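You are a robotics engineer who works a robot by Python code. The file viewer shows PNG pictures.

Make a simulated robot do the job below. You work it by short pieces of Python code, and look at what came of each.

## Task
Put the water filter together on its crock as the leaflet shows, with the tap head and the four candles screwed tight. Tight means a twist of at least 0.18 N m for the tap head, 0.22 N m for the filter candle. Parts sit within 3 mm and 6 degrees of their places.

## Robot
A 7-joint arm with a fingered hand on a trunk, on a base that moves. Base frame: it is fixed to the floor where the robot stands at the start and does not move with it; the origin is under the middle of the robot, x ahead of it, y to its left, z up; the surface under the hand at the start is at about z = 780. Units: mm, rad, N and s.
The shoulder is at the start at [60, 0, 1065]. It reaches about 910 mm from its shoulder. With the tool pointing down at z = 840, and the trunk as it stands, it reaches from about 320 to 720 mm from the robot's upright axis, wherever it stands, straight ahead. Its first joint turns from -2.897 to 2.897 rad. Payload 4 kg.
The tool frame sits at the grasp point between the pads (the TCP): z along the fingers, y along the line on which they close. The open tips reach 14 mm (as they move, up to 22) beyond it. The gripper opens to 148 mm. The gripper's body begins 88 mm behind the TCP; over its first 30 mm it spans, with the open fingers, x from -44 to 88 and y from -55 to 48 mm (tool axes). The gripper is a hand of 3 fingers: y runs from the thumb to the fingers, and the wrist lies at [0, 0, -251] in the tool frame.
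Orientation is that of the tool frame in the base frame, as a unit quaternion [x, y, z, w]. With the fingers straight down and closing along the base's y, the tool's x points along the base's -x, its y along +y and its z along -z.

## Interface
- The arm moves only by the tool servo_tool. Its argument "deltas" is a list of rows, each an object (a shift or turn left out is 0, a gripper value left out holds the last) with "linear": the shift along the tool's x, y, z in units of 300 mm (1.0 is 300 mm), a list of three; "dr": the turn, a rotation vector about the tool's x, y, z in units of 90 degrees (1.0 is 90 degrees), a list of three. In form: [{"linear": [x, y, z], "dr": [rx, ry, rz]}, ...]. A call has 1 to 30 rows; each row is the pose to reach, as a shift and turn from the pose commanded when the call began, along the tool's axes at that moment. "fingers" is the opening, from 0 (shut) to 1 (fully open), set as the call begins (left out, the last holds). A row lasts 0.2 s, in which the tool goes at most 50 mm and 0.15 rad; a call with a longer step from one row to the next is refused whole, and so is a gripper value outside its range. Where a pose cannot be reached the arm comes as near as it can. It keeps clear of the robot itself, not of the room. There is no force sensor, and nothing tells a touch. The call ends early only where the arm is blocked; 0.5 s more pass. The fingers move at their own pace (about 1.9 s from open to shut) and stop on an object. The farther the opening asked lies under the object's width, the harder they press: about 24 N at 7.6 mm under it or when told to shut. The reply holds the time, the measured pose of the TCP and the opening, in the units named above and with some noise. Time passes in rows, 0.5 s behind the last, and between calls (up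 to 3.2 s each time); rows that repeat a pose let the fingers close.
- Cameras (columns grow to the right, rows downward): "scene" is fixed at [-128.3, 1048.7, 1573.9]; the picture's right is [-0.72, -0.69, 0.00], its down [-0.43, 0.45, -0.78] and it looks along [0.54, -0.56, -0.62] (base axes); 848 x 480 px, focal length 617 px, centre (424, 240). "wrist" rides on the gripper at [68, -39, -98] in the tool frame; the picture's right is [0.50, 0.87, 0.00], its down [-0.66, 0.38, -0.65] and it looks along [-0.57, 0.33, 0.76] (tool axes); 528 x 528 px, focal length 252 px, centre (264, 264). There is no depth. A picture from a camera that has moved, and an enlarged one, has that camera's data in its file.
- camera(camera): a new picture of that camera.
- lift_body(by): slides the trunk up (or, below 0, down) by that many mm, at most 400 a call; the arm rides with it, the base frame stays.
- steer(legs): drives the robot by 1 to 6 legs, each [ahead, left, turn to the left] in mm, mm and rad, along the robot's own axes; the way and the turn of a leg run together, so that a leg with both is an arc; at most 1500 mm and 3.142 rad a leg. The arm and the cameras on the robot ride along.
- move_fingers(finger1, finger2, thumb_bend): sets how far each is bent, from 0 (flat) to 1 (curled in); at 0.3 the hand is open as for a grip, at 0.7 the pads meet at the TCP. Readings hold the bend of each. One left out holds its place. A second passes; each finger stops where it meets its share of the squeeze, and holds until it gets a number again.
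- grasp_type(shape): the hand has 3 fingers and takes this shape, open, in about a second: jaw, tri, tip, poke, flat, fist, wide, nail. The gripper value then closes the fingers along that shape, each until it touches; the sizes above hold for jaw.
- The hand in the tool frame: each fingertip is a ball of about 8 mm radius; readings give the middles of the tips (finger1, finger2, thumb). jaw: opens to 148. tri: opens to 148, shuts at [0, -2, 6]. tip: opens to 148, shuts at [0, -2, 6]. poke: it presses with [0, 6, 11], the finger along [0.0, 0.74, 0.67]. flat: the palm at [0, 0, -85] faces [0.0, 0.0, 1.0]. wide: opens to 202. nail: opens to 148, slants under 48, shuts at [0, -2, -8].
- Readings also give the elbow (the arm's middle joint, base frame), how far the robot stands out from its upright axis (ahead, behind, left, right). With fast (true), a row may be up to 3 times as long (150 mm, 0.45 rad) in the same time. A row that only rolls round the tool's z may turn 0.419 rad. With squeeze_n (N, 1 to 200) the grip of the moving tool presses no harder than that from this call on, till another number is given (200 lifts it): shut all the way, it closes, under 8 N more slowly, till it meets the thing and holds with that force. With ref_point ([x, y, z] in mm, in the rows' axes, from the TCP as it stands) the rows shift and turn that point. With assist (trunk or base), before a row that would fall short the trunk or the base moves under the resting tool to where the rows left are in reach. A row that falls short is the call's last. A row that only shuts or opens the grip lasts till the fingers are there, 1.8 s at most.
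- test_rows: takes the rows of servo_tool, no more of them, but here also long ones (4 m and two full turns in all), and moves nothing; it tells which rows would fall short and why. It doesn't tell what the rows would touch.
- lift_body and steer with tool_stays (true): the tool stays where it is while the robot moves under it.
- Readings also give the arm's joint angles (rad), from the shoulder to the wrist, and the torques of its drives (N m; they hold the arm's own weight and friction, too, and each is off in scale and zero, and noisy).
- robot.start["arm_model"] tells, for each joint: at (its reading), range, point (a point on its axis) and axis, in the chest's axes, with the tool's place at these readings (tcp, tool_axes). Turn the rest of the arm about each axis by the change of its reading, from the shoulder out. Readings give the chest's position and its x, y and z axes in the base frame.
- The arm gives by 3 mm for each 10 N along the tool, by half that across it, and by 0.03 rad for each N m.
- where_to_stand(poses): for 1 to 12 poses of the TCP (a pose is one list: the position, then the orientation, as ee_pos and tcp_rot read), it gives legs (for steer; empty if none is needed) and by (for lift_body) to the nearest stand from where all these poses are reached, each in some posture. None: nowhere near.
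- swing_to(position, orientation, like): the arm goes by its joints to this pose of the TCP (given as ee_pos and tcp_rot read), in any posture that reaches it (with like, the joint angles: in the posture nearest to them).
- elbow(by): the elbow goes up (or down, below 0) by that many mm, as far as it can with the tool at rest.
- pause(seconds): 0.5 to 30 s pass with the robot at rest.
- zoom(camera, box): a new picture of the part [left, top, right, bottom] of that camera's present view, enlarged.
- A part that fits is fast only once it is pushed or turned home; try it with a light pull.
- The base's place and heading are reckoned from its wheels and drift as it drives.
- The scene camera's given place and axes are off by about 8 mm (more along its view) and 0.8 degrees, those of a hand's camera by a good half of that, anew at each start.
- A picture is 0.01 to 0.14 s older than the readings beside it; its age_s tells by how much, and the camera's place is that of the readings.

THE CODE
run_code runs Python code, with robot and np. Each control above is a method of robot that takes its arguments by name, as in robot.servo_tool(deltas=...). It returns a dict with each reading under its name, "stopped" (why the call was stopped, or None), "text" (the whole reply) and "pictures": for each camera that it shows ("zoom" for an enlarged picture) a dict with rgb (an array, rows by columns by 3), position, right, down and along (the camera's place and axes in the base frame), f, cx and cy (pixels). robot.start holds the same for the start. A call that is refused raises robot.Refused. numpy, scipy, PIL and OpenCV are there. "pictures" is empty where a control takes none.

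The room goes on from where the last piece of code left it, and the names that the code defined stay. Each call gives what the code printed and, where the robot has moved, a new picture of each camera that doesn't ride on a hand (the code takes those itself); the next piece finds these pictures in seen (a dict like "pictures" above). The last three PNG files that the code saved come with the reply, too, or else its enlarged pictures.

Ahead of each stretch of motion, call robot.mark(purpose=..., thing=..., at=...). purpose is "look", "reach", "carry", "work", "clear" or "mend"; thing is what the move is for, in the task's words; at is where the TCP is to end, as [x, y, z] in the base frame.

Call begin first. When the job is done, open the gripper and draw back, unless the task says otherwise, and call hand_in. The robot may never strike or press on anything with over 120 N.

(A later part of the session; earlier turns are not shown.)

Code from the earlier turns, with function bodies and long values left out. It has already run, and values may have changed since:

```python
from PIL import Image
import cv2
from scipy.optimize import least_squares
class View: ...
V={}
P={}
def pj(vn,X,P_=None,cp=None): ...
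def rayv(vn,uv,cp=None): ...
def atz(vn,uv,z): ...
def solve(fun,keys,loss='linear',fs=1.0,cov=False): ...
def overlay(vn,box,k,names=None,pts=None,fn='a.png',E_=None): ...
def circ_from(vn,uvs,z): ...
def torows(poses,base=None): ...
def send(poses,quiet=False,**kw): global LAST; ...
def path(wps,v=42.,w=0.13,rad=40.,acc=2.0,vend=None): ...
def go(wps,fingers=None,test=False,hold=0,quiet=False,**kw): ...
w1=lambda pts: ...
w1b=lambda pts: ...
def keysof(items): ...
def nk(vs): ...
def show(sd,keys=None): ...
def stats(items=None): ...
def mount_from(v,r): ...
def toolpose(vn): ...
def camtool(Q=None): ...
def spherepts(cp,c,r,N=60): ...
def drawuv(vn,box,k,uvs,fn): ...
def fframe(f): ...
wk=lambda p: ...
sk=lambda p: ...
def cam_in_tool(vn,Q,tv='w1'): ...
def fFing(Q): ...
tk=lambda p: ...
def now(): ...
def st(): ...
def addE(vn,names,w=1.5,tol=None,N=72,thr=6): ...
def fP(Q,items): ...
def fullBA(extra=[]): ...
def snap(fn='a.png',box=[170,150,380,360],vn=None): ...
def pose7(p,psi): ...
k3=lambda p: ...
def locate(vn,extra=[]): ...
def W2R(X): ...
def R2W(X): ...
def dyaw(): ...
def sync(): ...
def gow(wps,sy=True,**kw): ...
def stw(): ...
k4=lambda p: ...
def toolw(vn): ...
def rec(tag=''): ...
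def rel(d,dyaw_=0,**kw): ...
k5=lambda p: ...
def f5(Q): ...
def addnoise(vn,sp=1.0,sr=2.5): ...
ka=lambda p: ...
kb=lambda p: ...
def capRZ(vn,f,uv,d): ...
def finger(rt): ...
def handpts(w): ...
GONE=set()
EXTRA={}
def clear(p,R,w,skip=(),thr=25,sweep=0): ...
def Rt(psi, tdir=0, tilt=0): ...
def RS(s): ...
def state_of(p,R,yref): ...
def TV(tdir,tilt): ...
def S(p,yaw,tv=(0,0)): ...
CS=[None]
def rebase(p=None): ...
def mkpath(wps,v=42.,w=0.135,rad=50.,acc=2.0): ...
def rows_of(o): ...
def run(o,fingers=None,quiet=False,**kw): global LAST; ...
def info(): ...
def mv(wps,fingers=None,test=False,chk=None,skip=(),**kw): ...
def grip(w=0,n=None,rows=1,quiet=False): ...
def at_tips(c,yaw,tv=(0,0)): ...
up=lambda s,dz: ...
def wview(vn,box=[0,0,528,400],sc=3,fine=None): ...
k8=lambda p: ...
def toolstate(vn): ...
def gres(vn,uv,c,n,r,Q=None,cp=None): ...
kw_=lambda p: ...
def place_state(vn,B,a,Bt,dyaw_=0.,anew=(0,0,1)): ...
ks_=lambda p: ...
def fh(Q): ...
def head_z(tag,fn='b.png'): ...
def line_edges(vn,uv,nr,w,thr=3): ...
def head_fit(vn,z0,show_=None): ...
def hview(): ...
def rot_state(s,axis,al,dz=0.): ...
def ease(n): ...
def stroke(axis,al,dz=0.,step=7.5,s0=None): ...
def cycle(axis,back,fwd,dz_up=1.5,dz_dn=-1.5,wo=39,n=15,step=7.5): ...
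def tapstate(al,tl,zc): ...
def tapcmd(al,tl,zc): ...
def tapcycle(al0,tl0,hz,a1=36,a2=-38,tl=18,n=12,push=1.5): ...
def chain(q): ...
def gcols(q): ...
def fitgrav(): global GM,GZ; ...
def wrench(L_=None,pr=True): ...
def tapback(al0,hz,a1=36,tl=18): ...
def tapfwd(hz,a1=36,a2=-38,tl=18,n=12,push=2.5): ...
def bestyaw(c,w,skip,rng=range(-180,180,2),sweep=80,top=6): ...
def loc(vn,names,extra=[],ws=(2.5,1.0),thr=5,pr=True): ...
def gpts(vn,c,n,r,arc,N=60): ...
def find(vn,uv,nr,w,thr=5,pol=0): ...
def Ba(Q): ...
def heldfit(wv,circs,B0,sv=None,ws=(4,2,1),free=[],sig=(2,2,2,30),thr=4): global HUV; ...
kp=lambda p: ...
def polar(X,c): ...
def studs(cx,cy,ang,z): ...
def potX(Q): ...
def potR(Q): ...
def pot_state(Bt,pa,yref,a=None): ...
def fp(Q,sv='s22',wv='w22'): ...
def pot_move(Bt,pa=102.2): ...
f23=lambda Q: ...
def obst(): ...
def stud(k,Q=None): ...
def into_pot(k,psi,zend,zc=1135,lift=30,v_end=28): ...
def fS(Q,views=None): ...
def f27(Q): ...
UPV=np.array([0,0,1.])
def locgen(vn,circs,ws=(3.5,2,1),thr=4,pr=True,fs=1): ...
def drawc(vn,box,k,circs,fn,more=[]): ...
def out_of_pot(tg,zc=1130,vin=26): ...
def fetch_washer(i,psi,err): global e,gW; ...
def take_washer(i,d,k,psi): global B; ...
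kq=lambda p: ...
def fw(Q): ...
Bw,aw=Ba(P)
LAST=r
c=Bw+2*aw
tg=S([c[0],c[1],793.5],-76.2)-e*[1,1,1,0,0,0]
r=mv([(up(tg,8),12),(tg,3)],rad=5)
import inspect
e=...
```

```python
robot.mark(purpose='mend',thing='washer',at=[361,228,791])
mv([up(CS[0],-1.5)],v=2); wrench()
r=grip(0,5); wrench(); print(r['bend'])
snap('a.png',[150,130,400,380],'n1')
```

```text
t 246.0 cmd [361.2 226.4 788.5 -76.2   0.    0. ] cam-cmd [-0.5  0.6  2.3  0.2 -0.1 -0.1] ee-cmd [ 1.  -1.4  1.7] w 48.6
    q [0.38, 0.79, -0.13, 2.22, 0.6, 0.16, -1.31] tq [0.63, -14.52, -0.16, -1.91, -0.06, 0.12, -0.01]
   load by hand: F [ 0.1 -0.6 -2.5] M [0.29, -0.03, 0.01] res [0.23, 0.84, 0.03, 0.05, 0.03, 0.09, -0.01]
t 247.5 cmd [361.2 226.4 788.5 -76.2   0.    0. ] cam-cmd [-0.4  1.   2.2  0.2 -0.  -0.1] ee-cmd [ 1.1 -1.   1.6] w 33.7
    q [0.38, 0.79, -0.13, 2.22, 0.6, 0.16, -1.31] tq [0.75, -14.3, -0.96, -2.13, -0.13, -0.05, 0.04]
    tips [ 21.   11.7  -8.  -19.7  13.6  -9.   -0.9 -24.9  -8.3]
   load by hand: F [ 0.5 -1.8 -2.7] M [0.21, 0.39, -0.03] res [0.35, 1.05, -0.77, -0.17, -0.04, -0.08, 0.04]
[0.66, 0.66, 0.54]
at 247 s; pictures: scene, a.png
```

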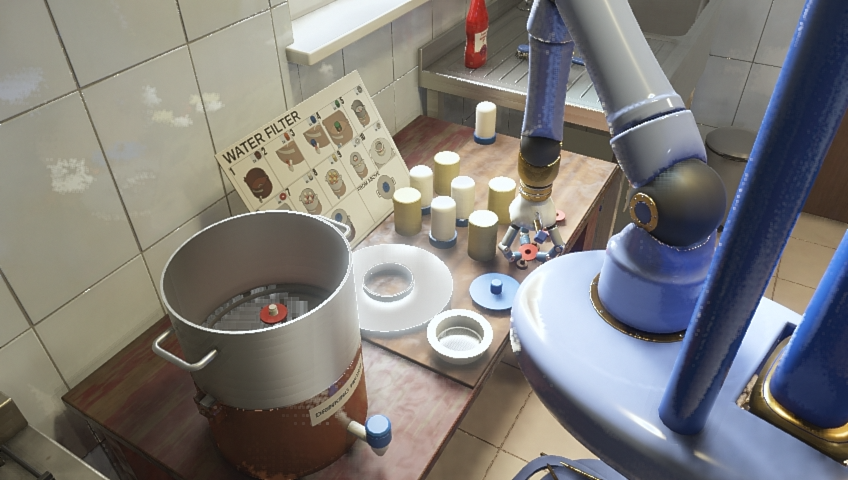

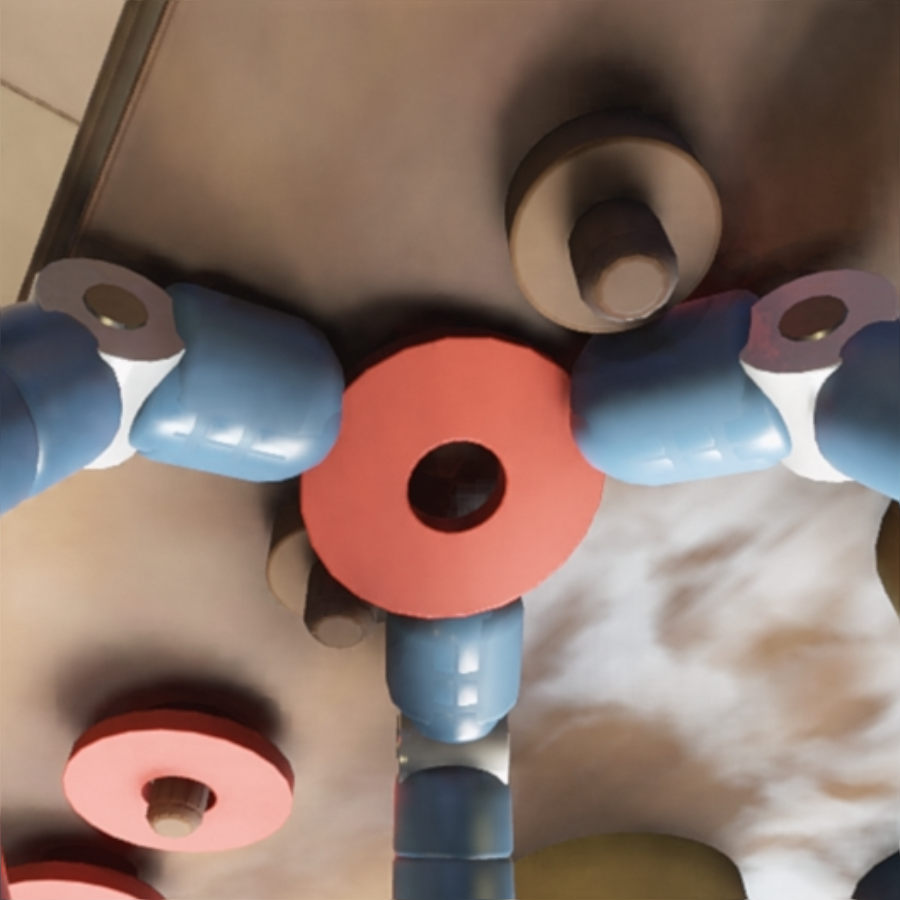

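```python
mv([up(CS[0],26)],v=8); print(LAST['fingertips'],LAST['bend'])
wview('n2',[130,100,420,390],3,fine=[215,200,335,320])
Image.fromarray(V['n2'].render([150,130,400,380],3.6)).save('a.png')
V['sn2']=View('scene',6,[480,190,590,290]); Image.fromarray(V['sn2'].render([480,190,590,290],8)).save('b.png')
```

```text
t 249.2 cmd [361.2 226.4 814.5 -76.2   0.    0. ] cam-cmd [ 0.9  1.6  2.8  0.1 -0.  -0.1] ee-cmd [ 0.8 -0.2  2.7] w 19.3
    q [0.33, 0.71, -0.19, 2.24, 0.58, 0.22, -1.28] tq [0.38, -13.72, -0.56, -2.64, -0.12, 0.11, 0.01]
[[13.7, 7.9, -8.0], [-13.8, 8.3, -8.4], [-0.1, -17.8, -7.9]] [0.71, 0.71, 0.58]
at 250 s; pictures: scene, a.png, b.png
```

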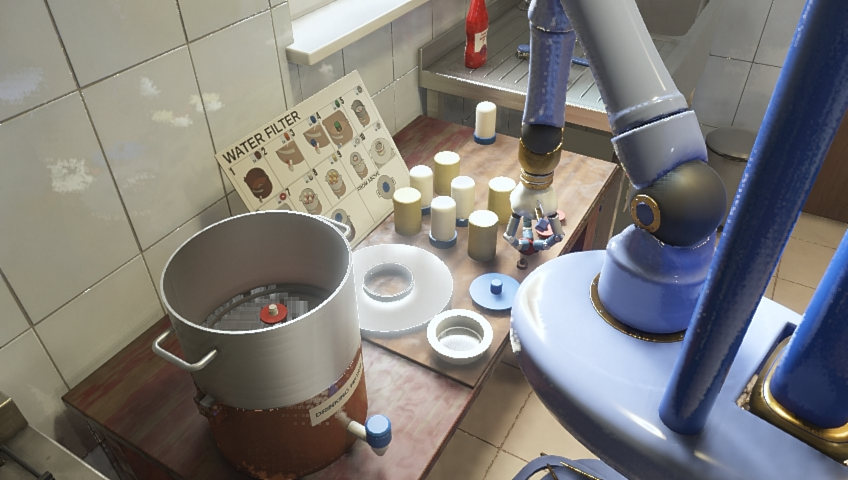

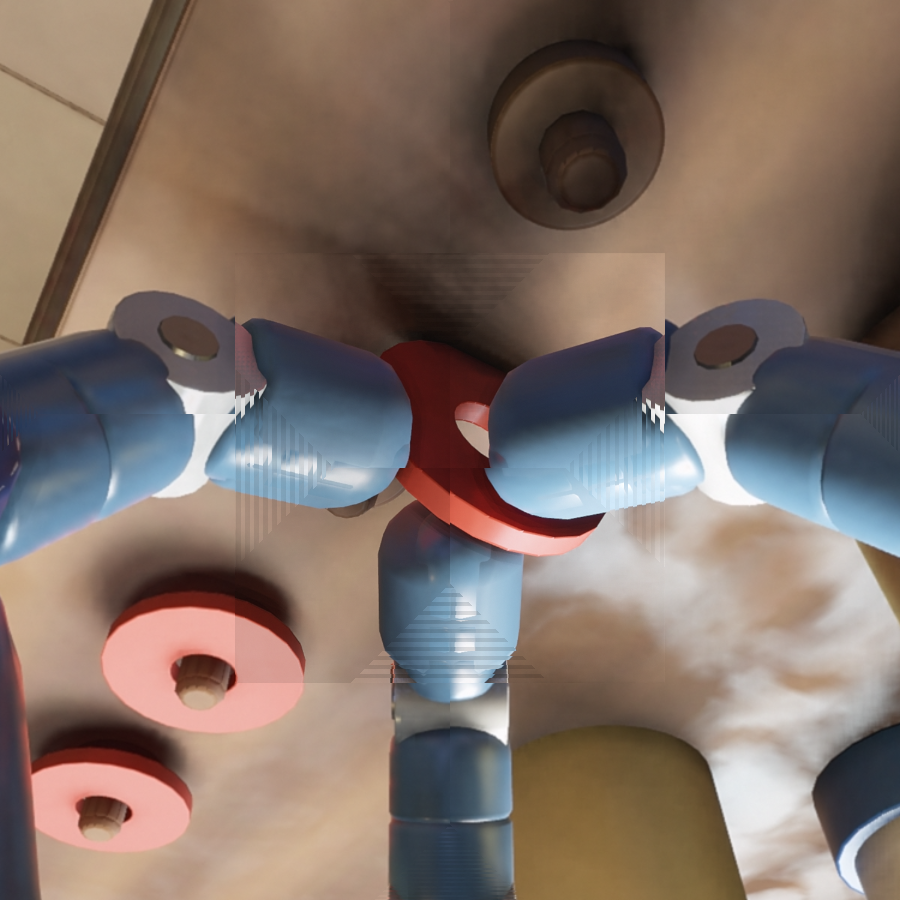

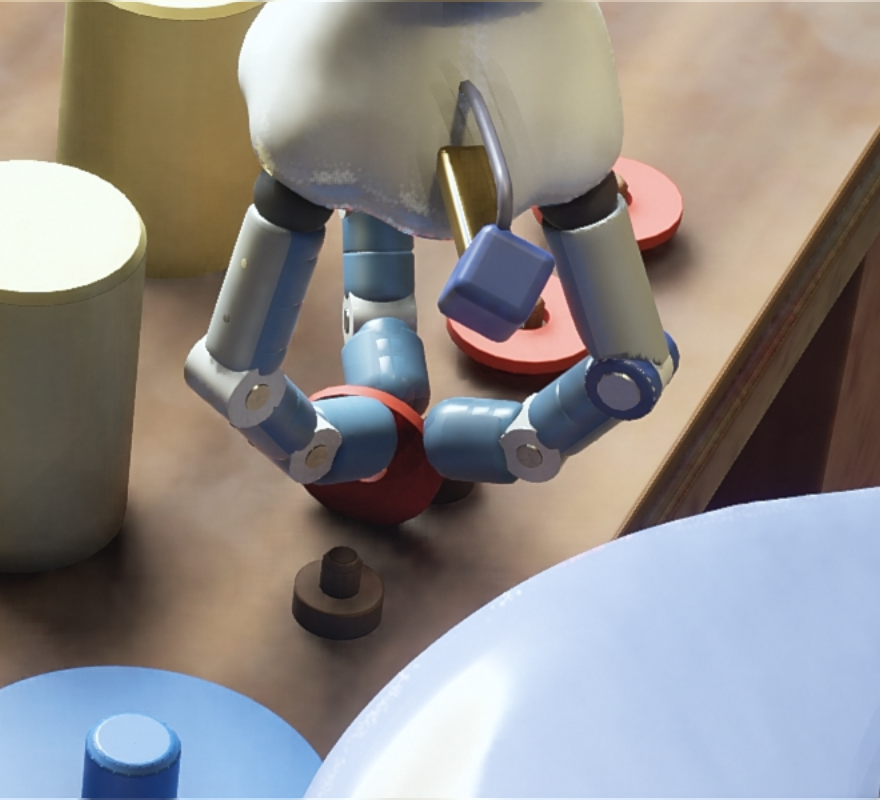

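```python
print(EXTRA); print(GONE)
V['n3']=View('wrist',1,stand=1); addnoise('n3'); V['n3'].cover([215,190,335,310],4.4)
Image.fromarray(V['n3'].render([215,190,335,310],7.5)).save('a.png')
V['sn3']=View('scene',1); V['sn3'].cover([490,215,570,275],6); Image.fromarray(V['sn3'].render([490,215,570,275],12)).save('b.png')
print([m for m in dir(V['sn3']) if not m.startswith('_')])
```

```text
{'pot': (416.1965632939598, 773.2381883541021, 114.5, 117.6, 1081.5), 'hd00': (np.float64(406.2569538339272), np.float64(913.0477252478664), 0, 20, 1058), 'hd01': (np.float64(386.70863594820526), np.float64(908.8212293187587), 0, 20, 1058), 'hd02': (np.float64(367.1603180624833), np.float64(904.594733389651), 0, 20, 1058), 'hd10': (np.float64(425.48596188417065), np.float64(634.8279465666886), 0, 20, 1058), 'hd11': (np.float64(445.0342797698926), np.float64(639.0544424957964), 0, 20, 1058), 'hd12': (np.float64(464.5825976556145), np.float64(643.2809384249041), 0, 20, 1058), 'W1': (388.7140007641859, 88.44277339759265, 0, 19.8, 805.5), 'W2': (375.5973372895354, 146.78453069342174, 0, 19.8, 805.5), 'pb3': (362.50159373014037, 205.10420338156882, 0, 11.2, 801.4), 'pp3': (362.50159373014037, 205.10420338156882, 0, 4.8, 812), 'pb4': (349.39547831562965, 263.3917862057239, 0, 11.2, 801.4), 'pp4': (349.39547831562965, 263.3917862057239, 0, 4.8, 812)}
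{'G', 'P', 'H'}
['Ht', 'R', 'Wd', 'base', 'best', 'c', 'cam', 'cover', 'f', 'pos', 'render', 'stand', 'tiles']
at 250 s; pictures: a.png, b.png
```

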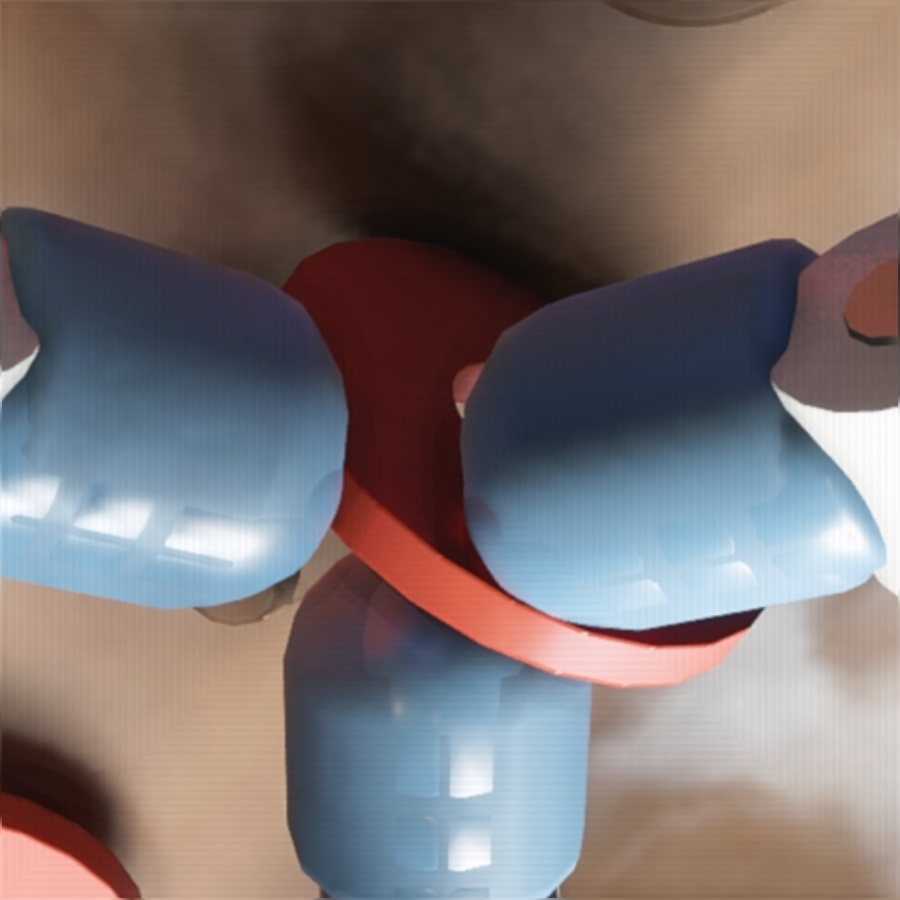

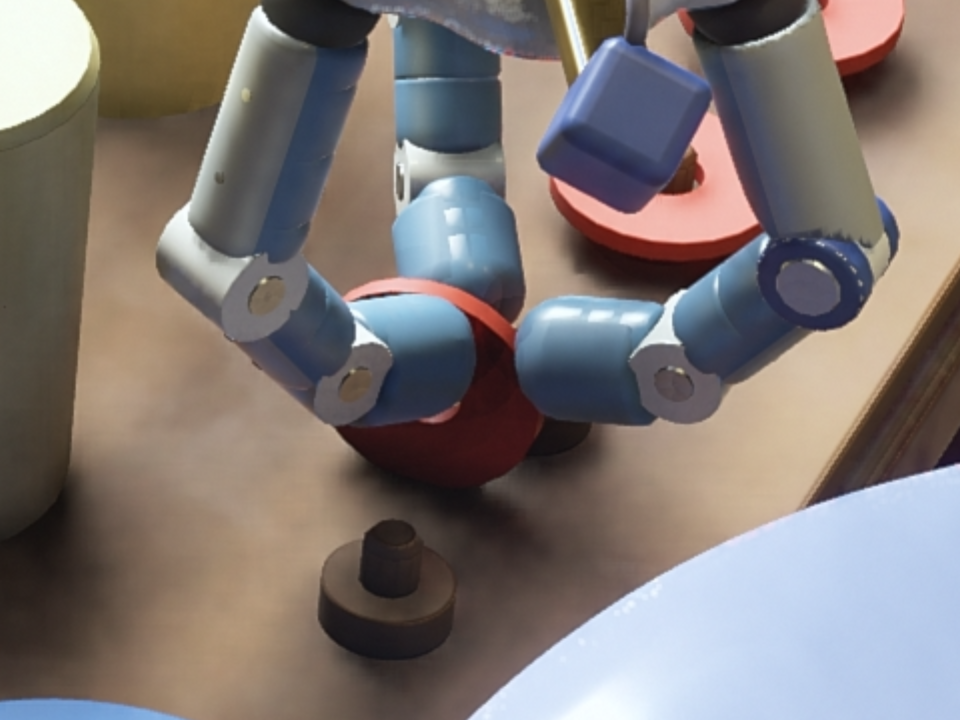

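```python
uw=np.array([(345,470),(400,518),(470,575),(530,612),(600,635),(680,643),(740,618),(285,285),(320,250),(380,238),(450,250),(540,295)])/7.5+[215,190]
us=np.array([(380,296),(440,302),(480,320),(513,350),(543,425),(520,465),(480,486),(430,480),(380,460),(338,430)])/12+[490,215]
def nrm(az,el): az,el=np.radians([az,el]); return np.array([np.cos(az)*np.cos(el),np.sin(az)*np.cos(el),np.sin(el)])
def f(x): return np.r_[gres('n3',uw,x[:3],nrm(x[3],x[4]),19.8),gres('sn3',us,x[:3],nrm(x[3],x[4]),19.8)*2]
s=least_squares(f,[365,232,822,100,30],loss='soft_l1'); print(s.x.round(1),f(s.x).round(1)); print(toolstate('n3'),LAST['width'])
# joints of f1 and thumb (scene view), in their radial planes
pt,Rt=toolw('n3')
def inplane(vn,uv,ang,off):
    er=np.array([np.cos(np.radians(ang)),np.sin(np.radians(ang)),0]); et=np.array([-er[1],er[0],0])
    pos,d=rayv(vn,np.array(uv,float)); lam=((pt+et*off-pos)@et)/(d@et); X=pos+lam*d-pt; return np.round([X@er,X[2]],1)
for nm,uv,ang,off in [('f1 PIP',(266,294),74,9.5),('f1 DIP',(356,383),74,9),('th PIP',(807,287),194,-10.5),('th DIP',(673,383),194,-9)]:
    print(nm,inplane('sn3',np.array(uv)/12+[490,215],ang,off))
# top-down map from the start scene view
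def topmap(vn,x0,x1,y0,y1,z,k=2,fn='a.png'):
    xs=np.arange(x1,x0,-1/k); ys=np.arange(y1,y0,-1/k); X=np.stack(list(np.meshgrid(xs,ys,indexing='ij'))+[np.full((len(xs),len(ys)),z)],-1)
    uv=pj(vn,X); b=[int(max(0,uv[...,0].min())),int(max(0,uv[...,1].min())),int(min(V[vn].Wd,uv[...,0].max()+1)),int(min(V[vn].Ht,uv[...,1].max()+1))]
    im=V[vn].render(b,4); m=((uv-b[:2])*4-.5).astype(np.float32); o=cv2.remap(im,m[...,0],m[...,1],cv2.INTER_LINEAR).copy()
    for x in range(int(np.ceil(x0/50))*50,int(x1),50): cv2.line(o,(0,int((x1-x)*k)),(o.shape[1],int((x1-x)*k)),(0,255,0),1); cv2.putText(o,str(x),(2,int((x1-x)*k)-2),0,.45,(255,255,0),1)
    for y in range(int(np.ceil(y0/50))*50,int(y1),50): cv2.line(o,(int((y1-y)*k),0),(int((y1-y)*k),o.shape[0]),(0,255,0),1); cv2.putText(o,str(y),(int((y1-y)*k)+2,12),0,.45,(255,255,0),1)
    Image.fromarray(o).save(fn)
V['sm']=View('scene',3,[380,90,640,330]); topmap('sm',280,680,-100,450,793.3,k=2,fn='a.png')
V['n4']=View('wrist',2,[0,0,528,528],stand=1); topmap('n4',290,560,20,400,793.3,k=2.5,fn='b.png')
```

```text
[366.  231.4 812.2 105.6  -1.7] [ 0.1 -0.5  0.1  0.6  0.1 -0.4 -1.3 -1.1 -0.4  0.4  0.6 -0.1 -0.  -0.1
  0.1 -0.1  0.3 -0.3 -0.1 -1.  -0.9  0.1]
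[362.1 228.1 817.5 -76.1  -0.1  -0.1] 19.3
f1 PIP [51.3 43.2]
f1 DIP [30.3 15.9]
th PIP [57.6 45.7]
th DIP [38.1 17.9]
at 250 s; pictures: a.png, b.png
```

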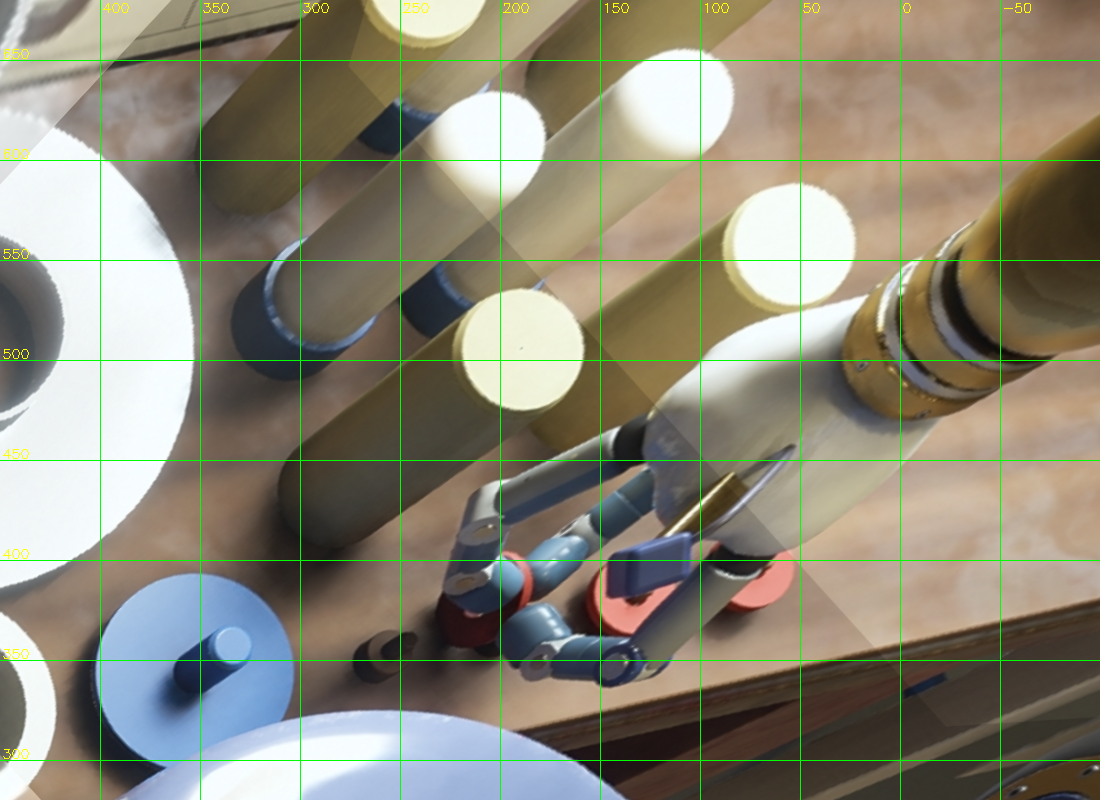

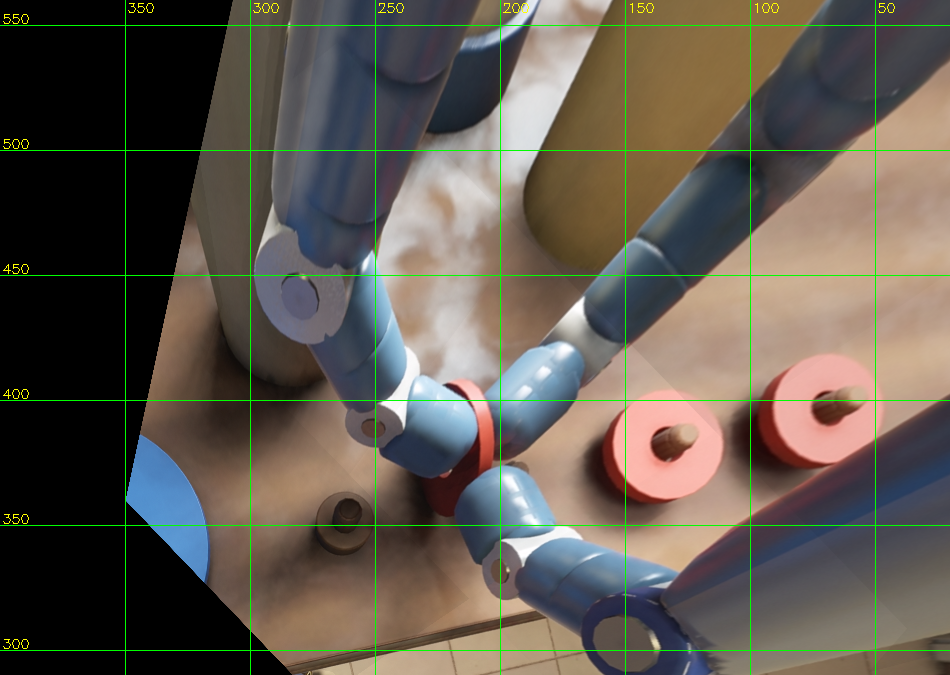

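```python
robot.mark(purpose='mend',thing='washer',at=[460,30,818])
mv([up(CS[0],36)],v=9); print(LAST['fingertips'],LAST['bend'])
V['n5']=View('wrist',1,stand=1); addnoise('n5'); V['n5'].cover([215,190,335,310],4.4)
Image.fromarray(V['n5'].render([215,190,335,310],6)).save('a.png')
V['sn5']=View('scene',1); V['sn5'].cover([490,200,570,275],6); Image.fromarray(V['sn5'].render([490,200,570,275],9)).save('b.png')
```

```text
t 251.9 cmd [361.2 226.4 850.5 -76.2   0.    0. ] cam-cmd [ 1.2 -0.4  3.1  0.  -0.3  0.2] ee-cmd [ 0.6 -1.2  1.2] w 9.7
    q [0.22, 0.62, -0.31, 2.26, 0.56, 0.33, -1.24] tq [0.55, -13.18, -0.64, -2.86, -0.17, 0.04, 0.03]
[[9.3, 4.8, -7.8], [-8.0, 4.2, -7.4], [-0.5, -14.8, -9.3]] [0.74, 0.74, 0.59]
at 252 s; pictures: scene, a.png, b.png
```

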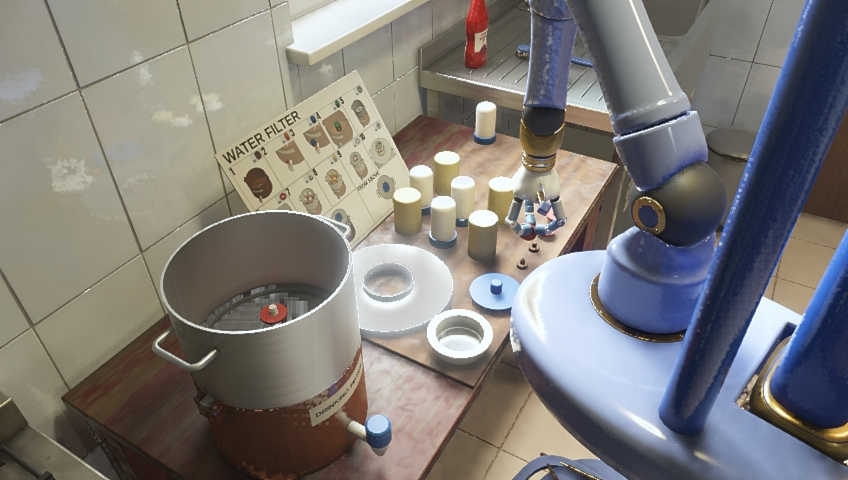

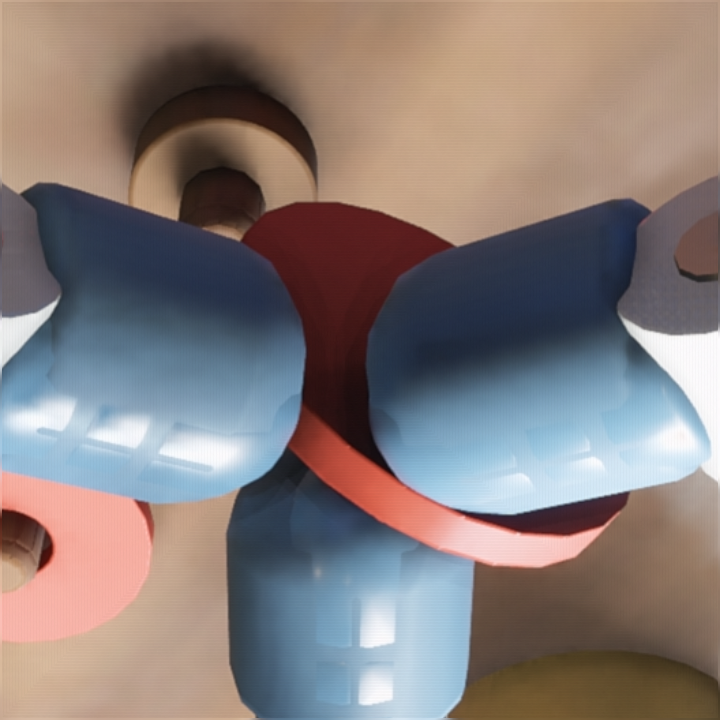

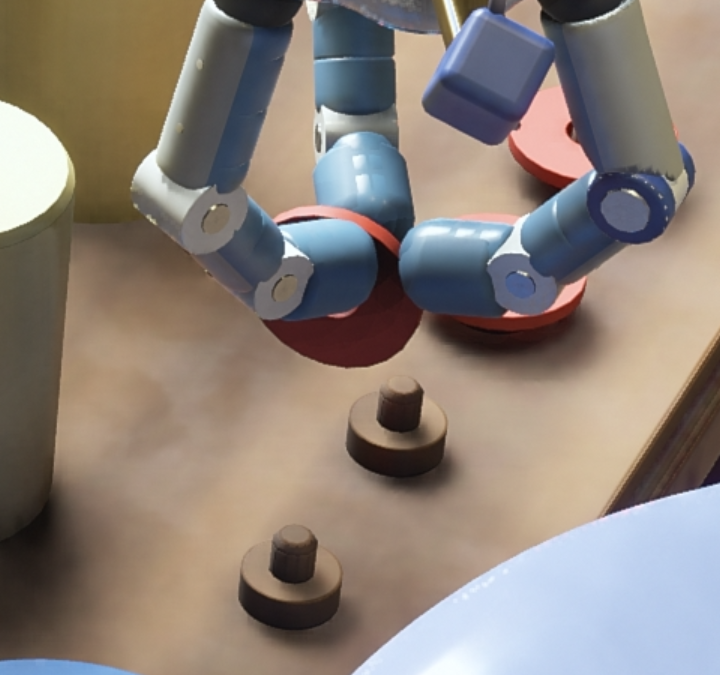

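```python
tv=TV(-74,20)
tg=S([455,45,816.5],-76.2,tv)
o=mv([S([395,140,862],-76.2,tv*0.4),(up(tg,25),25),(tg,8)],test=True,chk=40,v=32,rad=[40,20])
run(o); wrench()
wview('n6',[0,0,528,528],2,fine=[215,190,335,310])
V['sn6']=View('scene',1); V['sn6'].cover([510,150,600,230],6); Image.fromarray(V['sn6'].render([510,150,600,230],9)).save('b.png')
overlay('n6',[0,0,528,528],1.7,names=['W1','W2','Sb1'],fn='a.png')
```

```text
rows 13 clear {'S1': (14.4, 'f11', [423.0, 96.0, 852.0]), 'board': (1.0, 'f22', [455.0, 45.0, 816.0])}
every row is in reach
fingertips at the last pose, as now bent (base frame): [[459.0, 59.0, 829.0], [463.0, 44.0, 823.0], [443.0, 46.0, 827.0]]
t 254.9 cmd [455.   45.  816.5 -76.2  19.2   5.5] cam-cmd [ 0.5 -0.9  3.5  0.1 -0.2 -0. ] ee-cmd [ 1.  -2.5  1.4] w 9.9
    q [0.64, 1.22, -0.3, 1.07, 0.47, 1.24, -1.28] tq [0.69, -21.3, -1.27, -4.88, -0.03, 0.48, 0.05]
   load by hand: F [ 0.3 -0.9 -0.3] M [0.22, 0.16, -0.01] res [0.29, 0.33, -0.09, -0.12, -0.04, 0.04, 0.05]
at 255 s; pictures: scene, b.png, a.png
```

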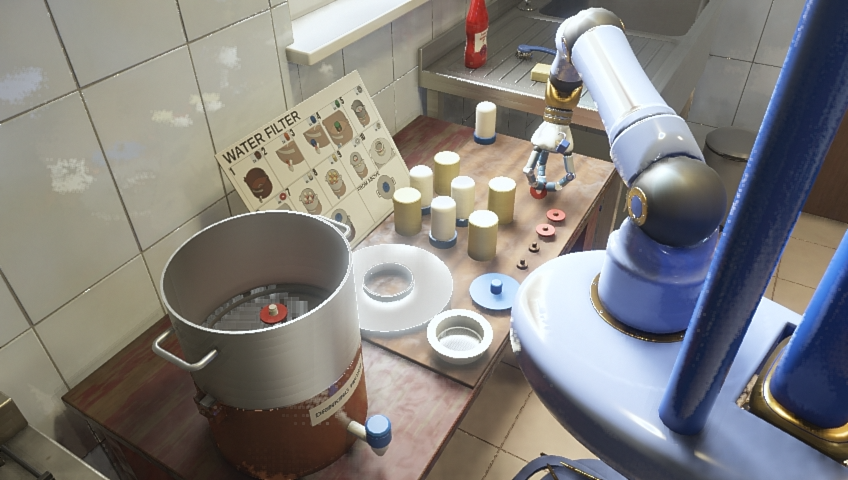

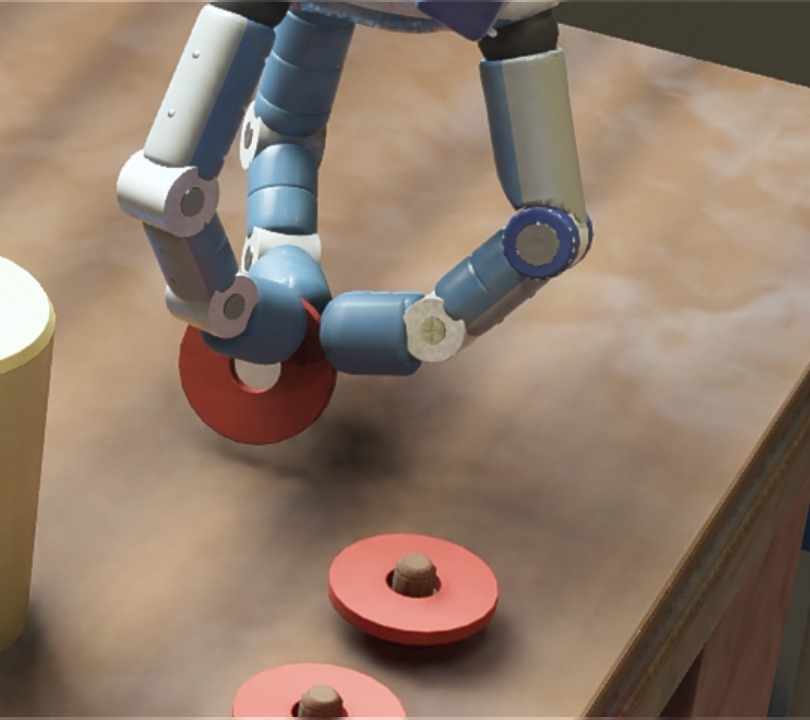

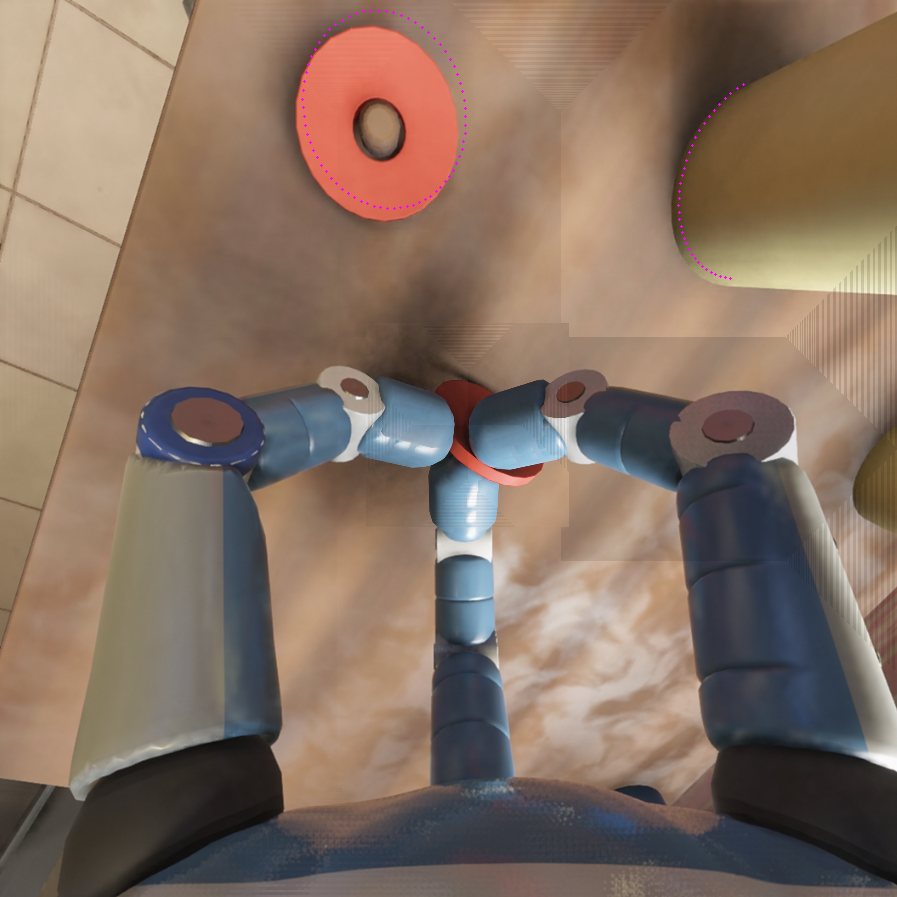

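```python
mv([up(CS[0],-2.5)],v=2.5,quiet=True)
grip(48,quiet=True)
mv([S([463,33,812],-76.2)],v=10)
wview('n7',[130,100,420,390],3)
Image.fromarray(V['n7'].render([130,100,420,390],3)).save('a.png')
```

```text
t 258.2 cmd [463.   33.  812.  -76.2   0.    0. ] cam-cmd [ 0.7 -0.6  2.9  0.  -0.   0.2] ee-cmd [ 1.2 -2.2  2.3] w 48.7
    q [0.49, 1.05, -0.36, 1.43, 0.47, 0.74, -1.27] tq [0.21, -19.4, -1.93, -4.82, -0.14, 0.09, 0.04]
at 258 s; pictures: scene, a.png
```

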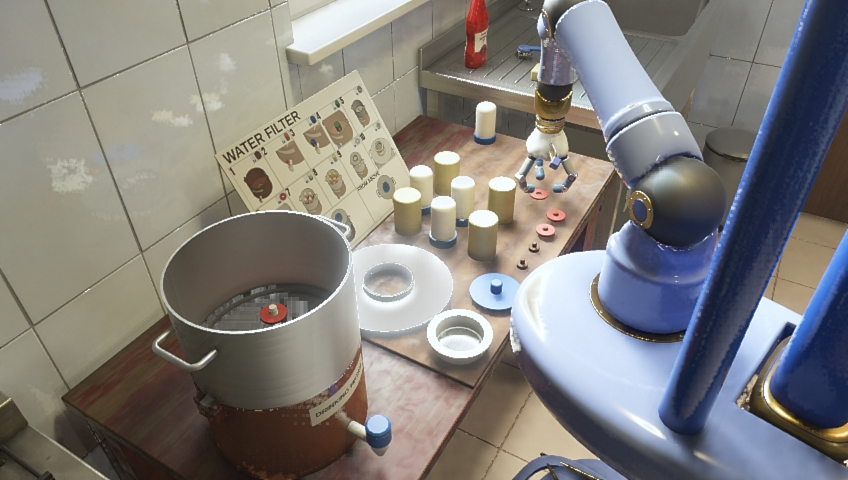

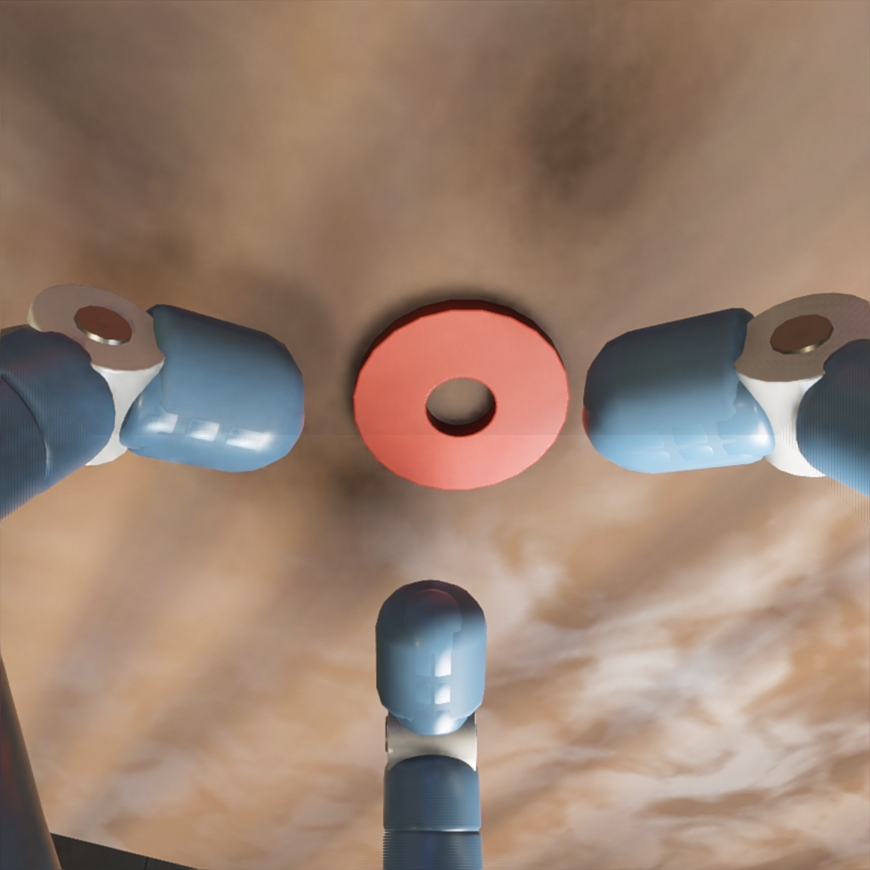

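```python
uv=np.array([(356,400),(461,490),(568,403),(463,308),(385,465),(540,465),(390,333),(540,337)])/3+[130,100]
c=circ_from('n7',uv,797.3); print(c)
P['Fx'],P['Fy'],P['zF']=c[0],c[1],797.3
for w in (2,1):
    e=find('n7',*gpts('n7',np.array([P['Fx'],P['Fy'],P['zF']]),UPV,19.8,'all'),w,4)
    sd=solve(lambda Q:gres('n7',e,np.array([Q['Fx'],Q['Fy'],Q['zF']]),UPV,19.8,Q)/0.4,['Fx','Fy','zF'],loss='cauchy')
show(sd); print(toolstate('n7'))
print(circ_from('n7',e,797.3))
drawc('n7',[230,180,340,280],8,[((P['Fx'],P['Fy'],P['zF']),19.8,'all'),((P['Fx'],P['Fy'],P['zF']),6.5,'all')],'a.png')
```

```text
[468.6  34.4  19.9   0.4]
Fx=468.6±0.1, Fy=34.1±0.1, zF=796.7±0.2
[463.7  32.4 814.9 -76.2  -0.    0.2]
[468.3  34.3  19.7   0.1]
at 258 s; pictures: a.png
```

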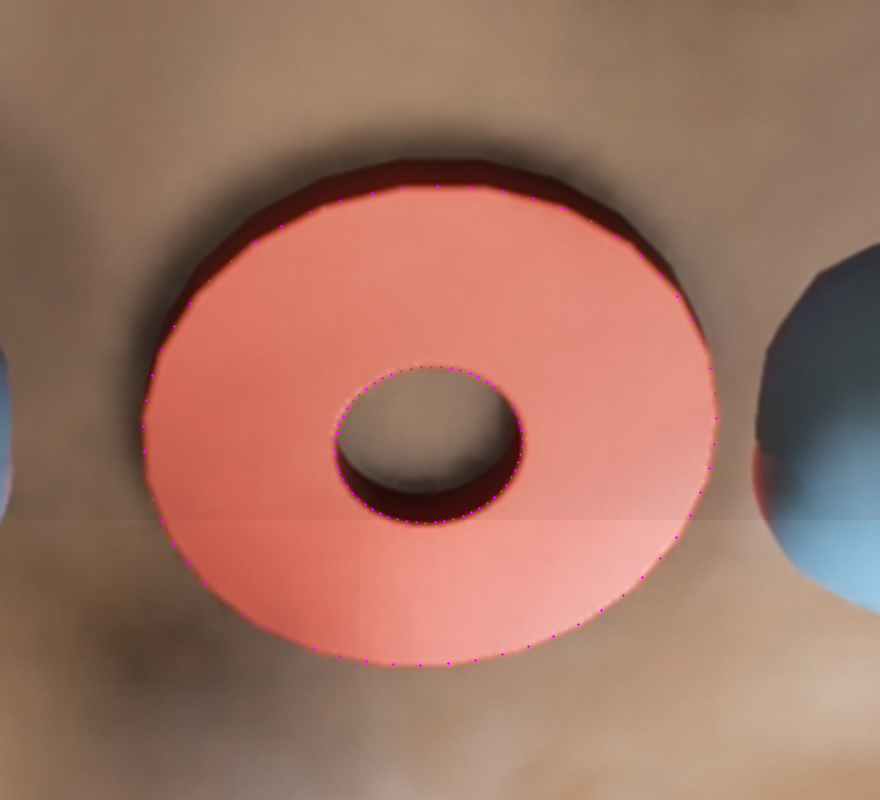

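```python
robot.mark(purpose='mend',thing='washer',at=[468,34,791])
w0=wrench()
mv([(S([467.7,34.8,797],-76.2),8),(S([467.7,34.8,788],-76.2),3)],rad=3); wrench(); print(LAST['fingertips'])
wview('n8',[200,170,350,330],3.3)
e=find('n8',*gpts('n8',np.array([468.4,34.2,797.3]),UPV,19.8,'all'),3,4)
sd=solve(lambda Q:gres('n8',e,np.array([Q['Fx'],Q['Fy'],Q['zF']]),UPV,19.8,Q)/0.4,['Fx','Fy','zF'],loss='cauchy'); show(sd); print(toolstate('n8'))
drawc('n8',[200,170,350,330],5.5,[((P['Fx'],P['Fy'],P['zF']),19.8,'all'),((P['Fx'],P['Fy'],P['zF']),6.5,'all')],'a.png')
V['sn8']=View('scene',1); V['sn8'].cover([505,160,585,220],6); Image.fromarray(V['sn8'].render([505,160,585,220],11)).save('b.png')
```

```text
load by hand: F [ 1.7 -1.2 -0.9] M [0.27, 0.54, -0.03] res [-0.19, 0.75, -0.08, -0.39, -0.05, 0.05, 0.04]
t 259.9 cmd [467.7  34.8 788.  -76.2   0.    0. ] cam-cmd [ 1.5  1.3  2.8 -0.  -0.3  0. ] ee-cmd [-0.1 -0.1  2.7] w 48.7
    q [0.5, 1.1, -0.34, 1.41, 0.48, 0.7, -1.26] tq [0.78, -20.19, -1.95, -4.19, -0.06, -0.01, 0.01]
   load by hand: F [-0.4 -0.5 -0.5] M [0.11, -0.14, -0.01] res [0.38, 0.23, -0.14, 0.14, 0.03, -0.04, 0.01]
[[28.0, 16.1, -8.0], [-28.0, 16.0, -8.1], [-0.5, -31.1, -7.7]]
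Fx=469.7±0.1, Fy=34.5±0.1, zF=796.4±0.2
[469.2  36.1 790.8 -76.2  -0.3   0. ]
at 260 s; pictures: scene, a.png, b.png
```

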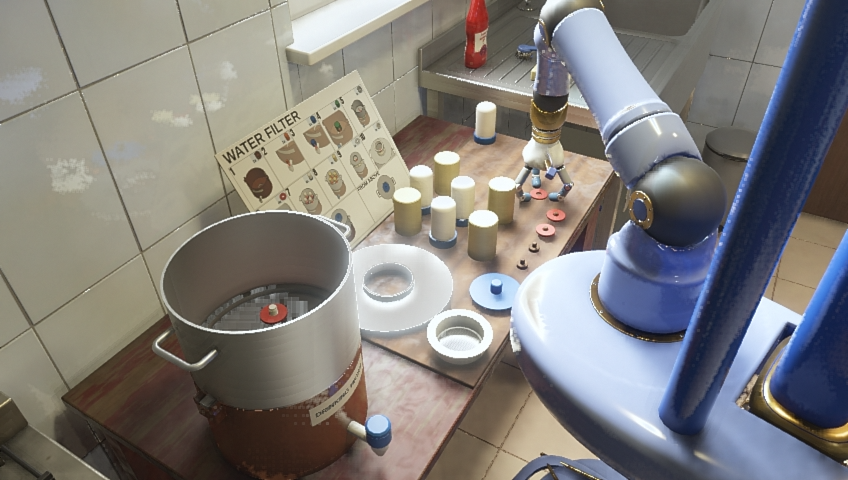

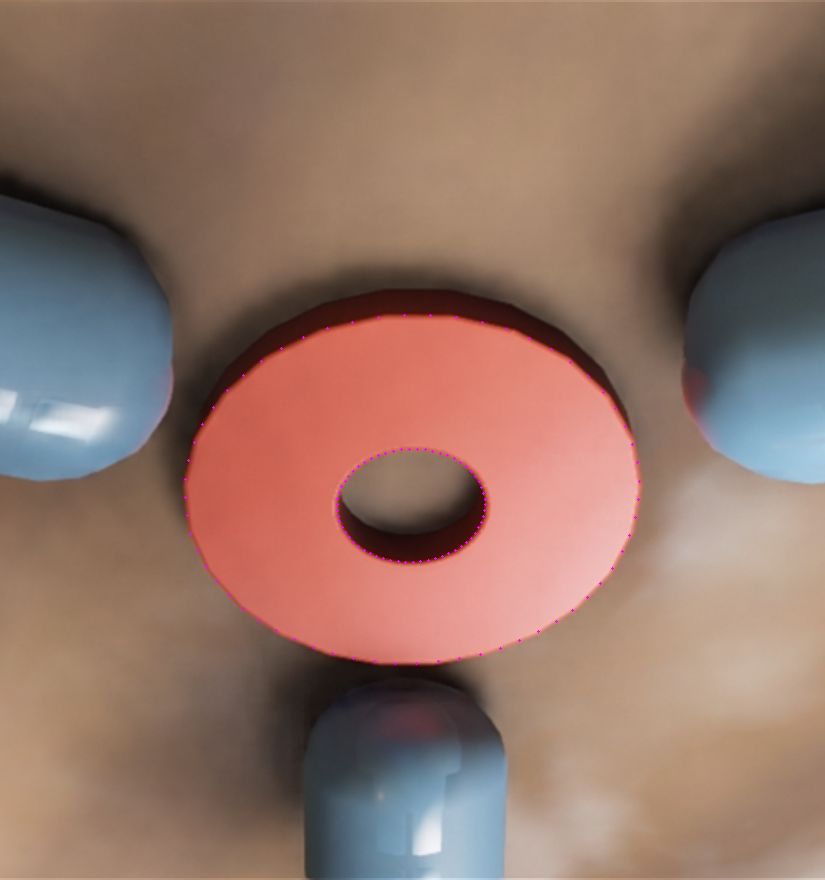

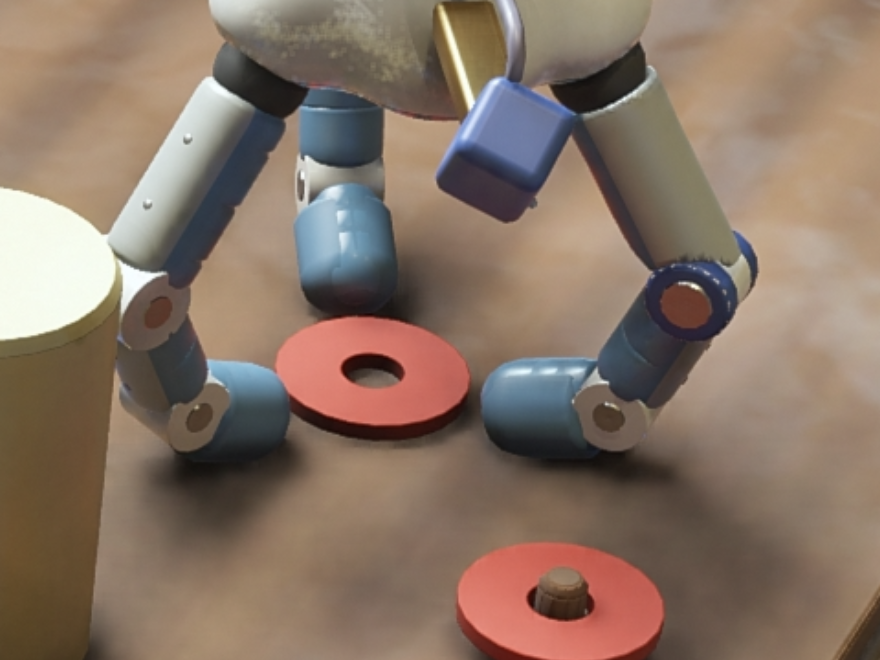

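```python
mv([CS[0]+[0.3,-1.0,-3.5,0,0,0]],v=2); wrench(); print(LAST['fingertips'])
wview('n9',[200,170,350,330],3.3)
e=find('n9',*gpts('n9',np.array([468.9,34.2,797.]),UPV,19.8,'all'),3,4)
sd=solve(lambda Q:gres('n9',e,np.array([Q['Fx'],Q['Fy'],Q['zF']]),UPV,19.8,Q)/0.4,['Fx','Fy','zF'],loss='cauchy'); show(sd); print(toolstate('n9'))
V['sn9']=View('scene',1); V['sn9'].cover([505,160,585,220],6); Image.fromarray(V['sn9'].render([505,160,585,220],11)).save('b.png')
```

```text
t 260.9 cmd [468.   33.8 784.5 -76.2   0.    0. ] cam-cmd [-0.3  0.6  4.9  0.  -0.4 -0.1] ee-cmd [-0.6 -0.4  5.7] w 48.7
    q [0.5, 1.11, -0.34, 1.41, 0.48, 0.7, -1.27] tq [0.44, -16.08, -1.12, -3.43, -0.15, -0.16, 0.03]
   load by hand: F [ 2.1 -1.8 -8.6] M [0.23, 0.51, -0.02] res [0.04, 4.36, 0.68, 0.89, -0.06, -0.19, 0.03]
[[27.8, 16.2, -9.0], [-28.1, 15.6, -8.8], [-0.5, -31.1, -7.7]]
Fx=468.7±0.1, Fy=33.6±0.1, zF=795.6±0.2
[467.7  34.4 789.4 -76.2  -0.4  -0.1]
at 261 s; pictures: scene, b.png
```

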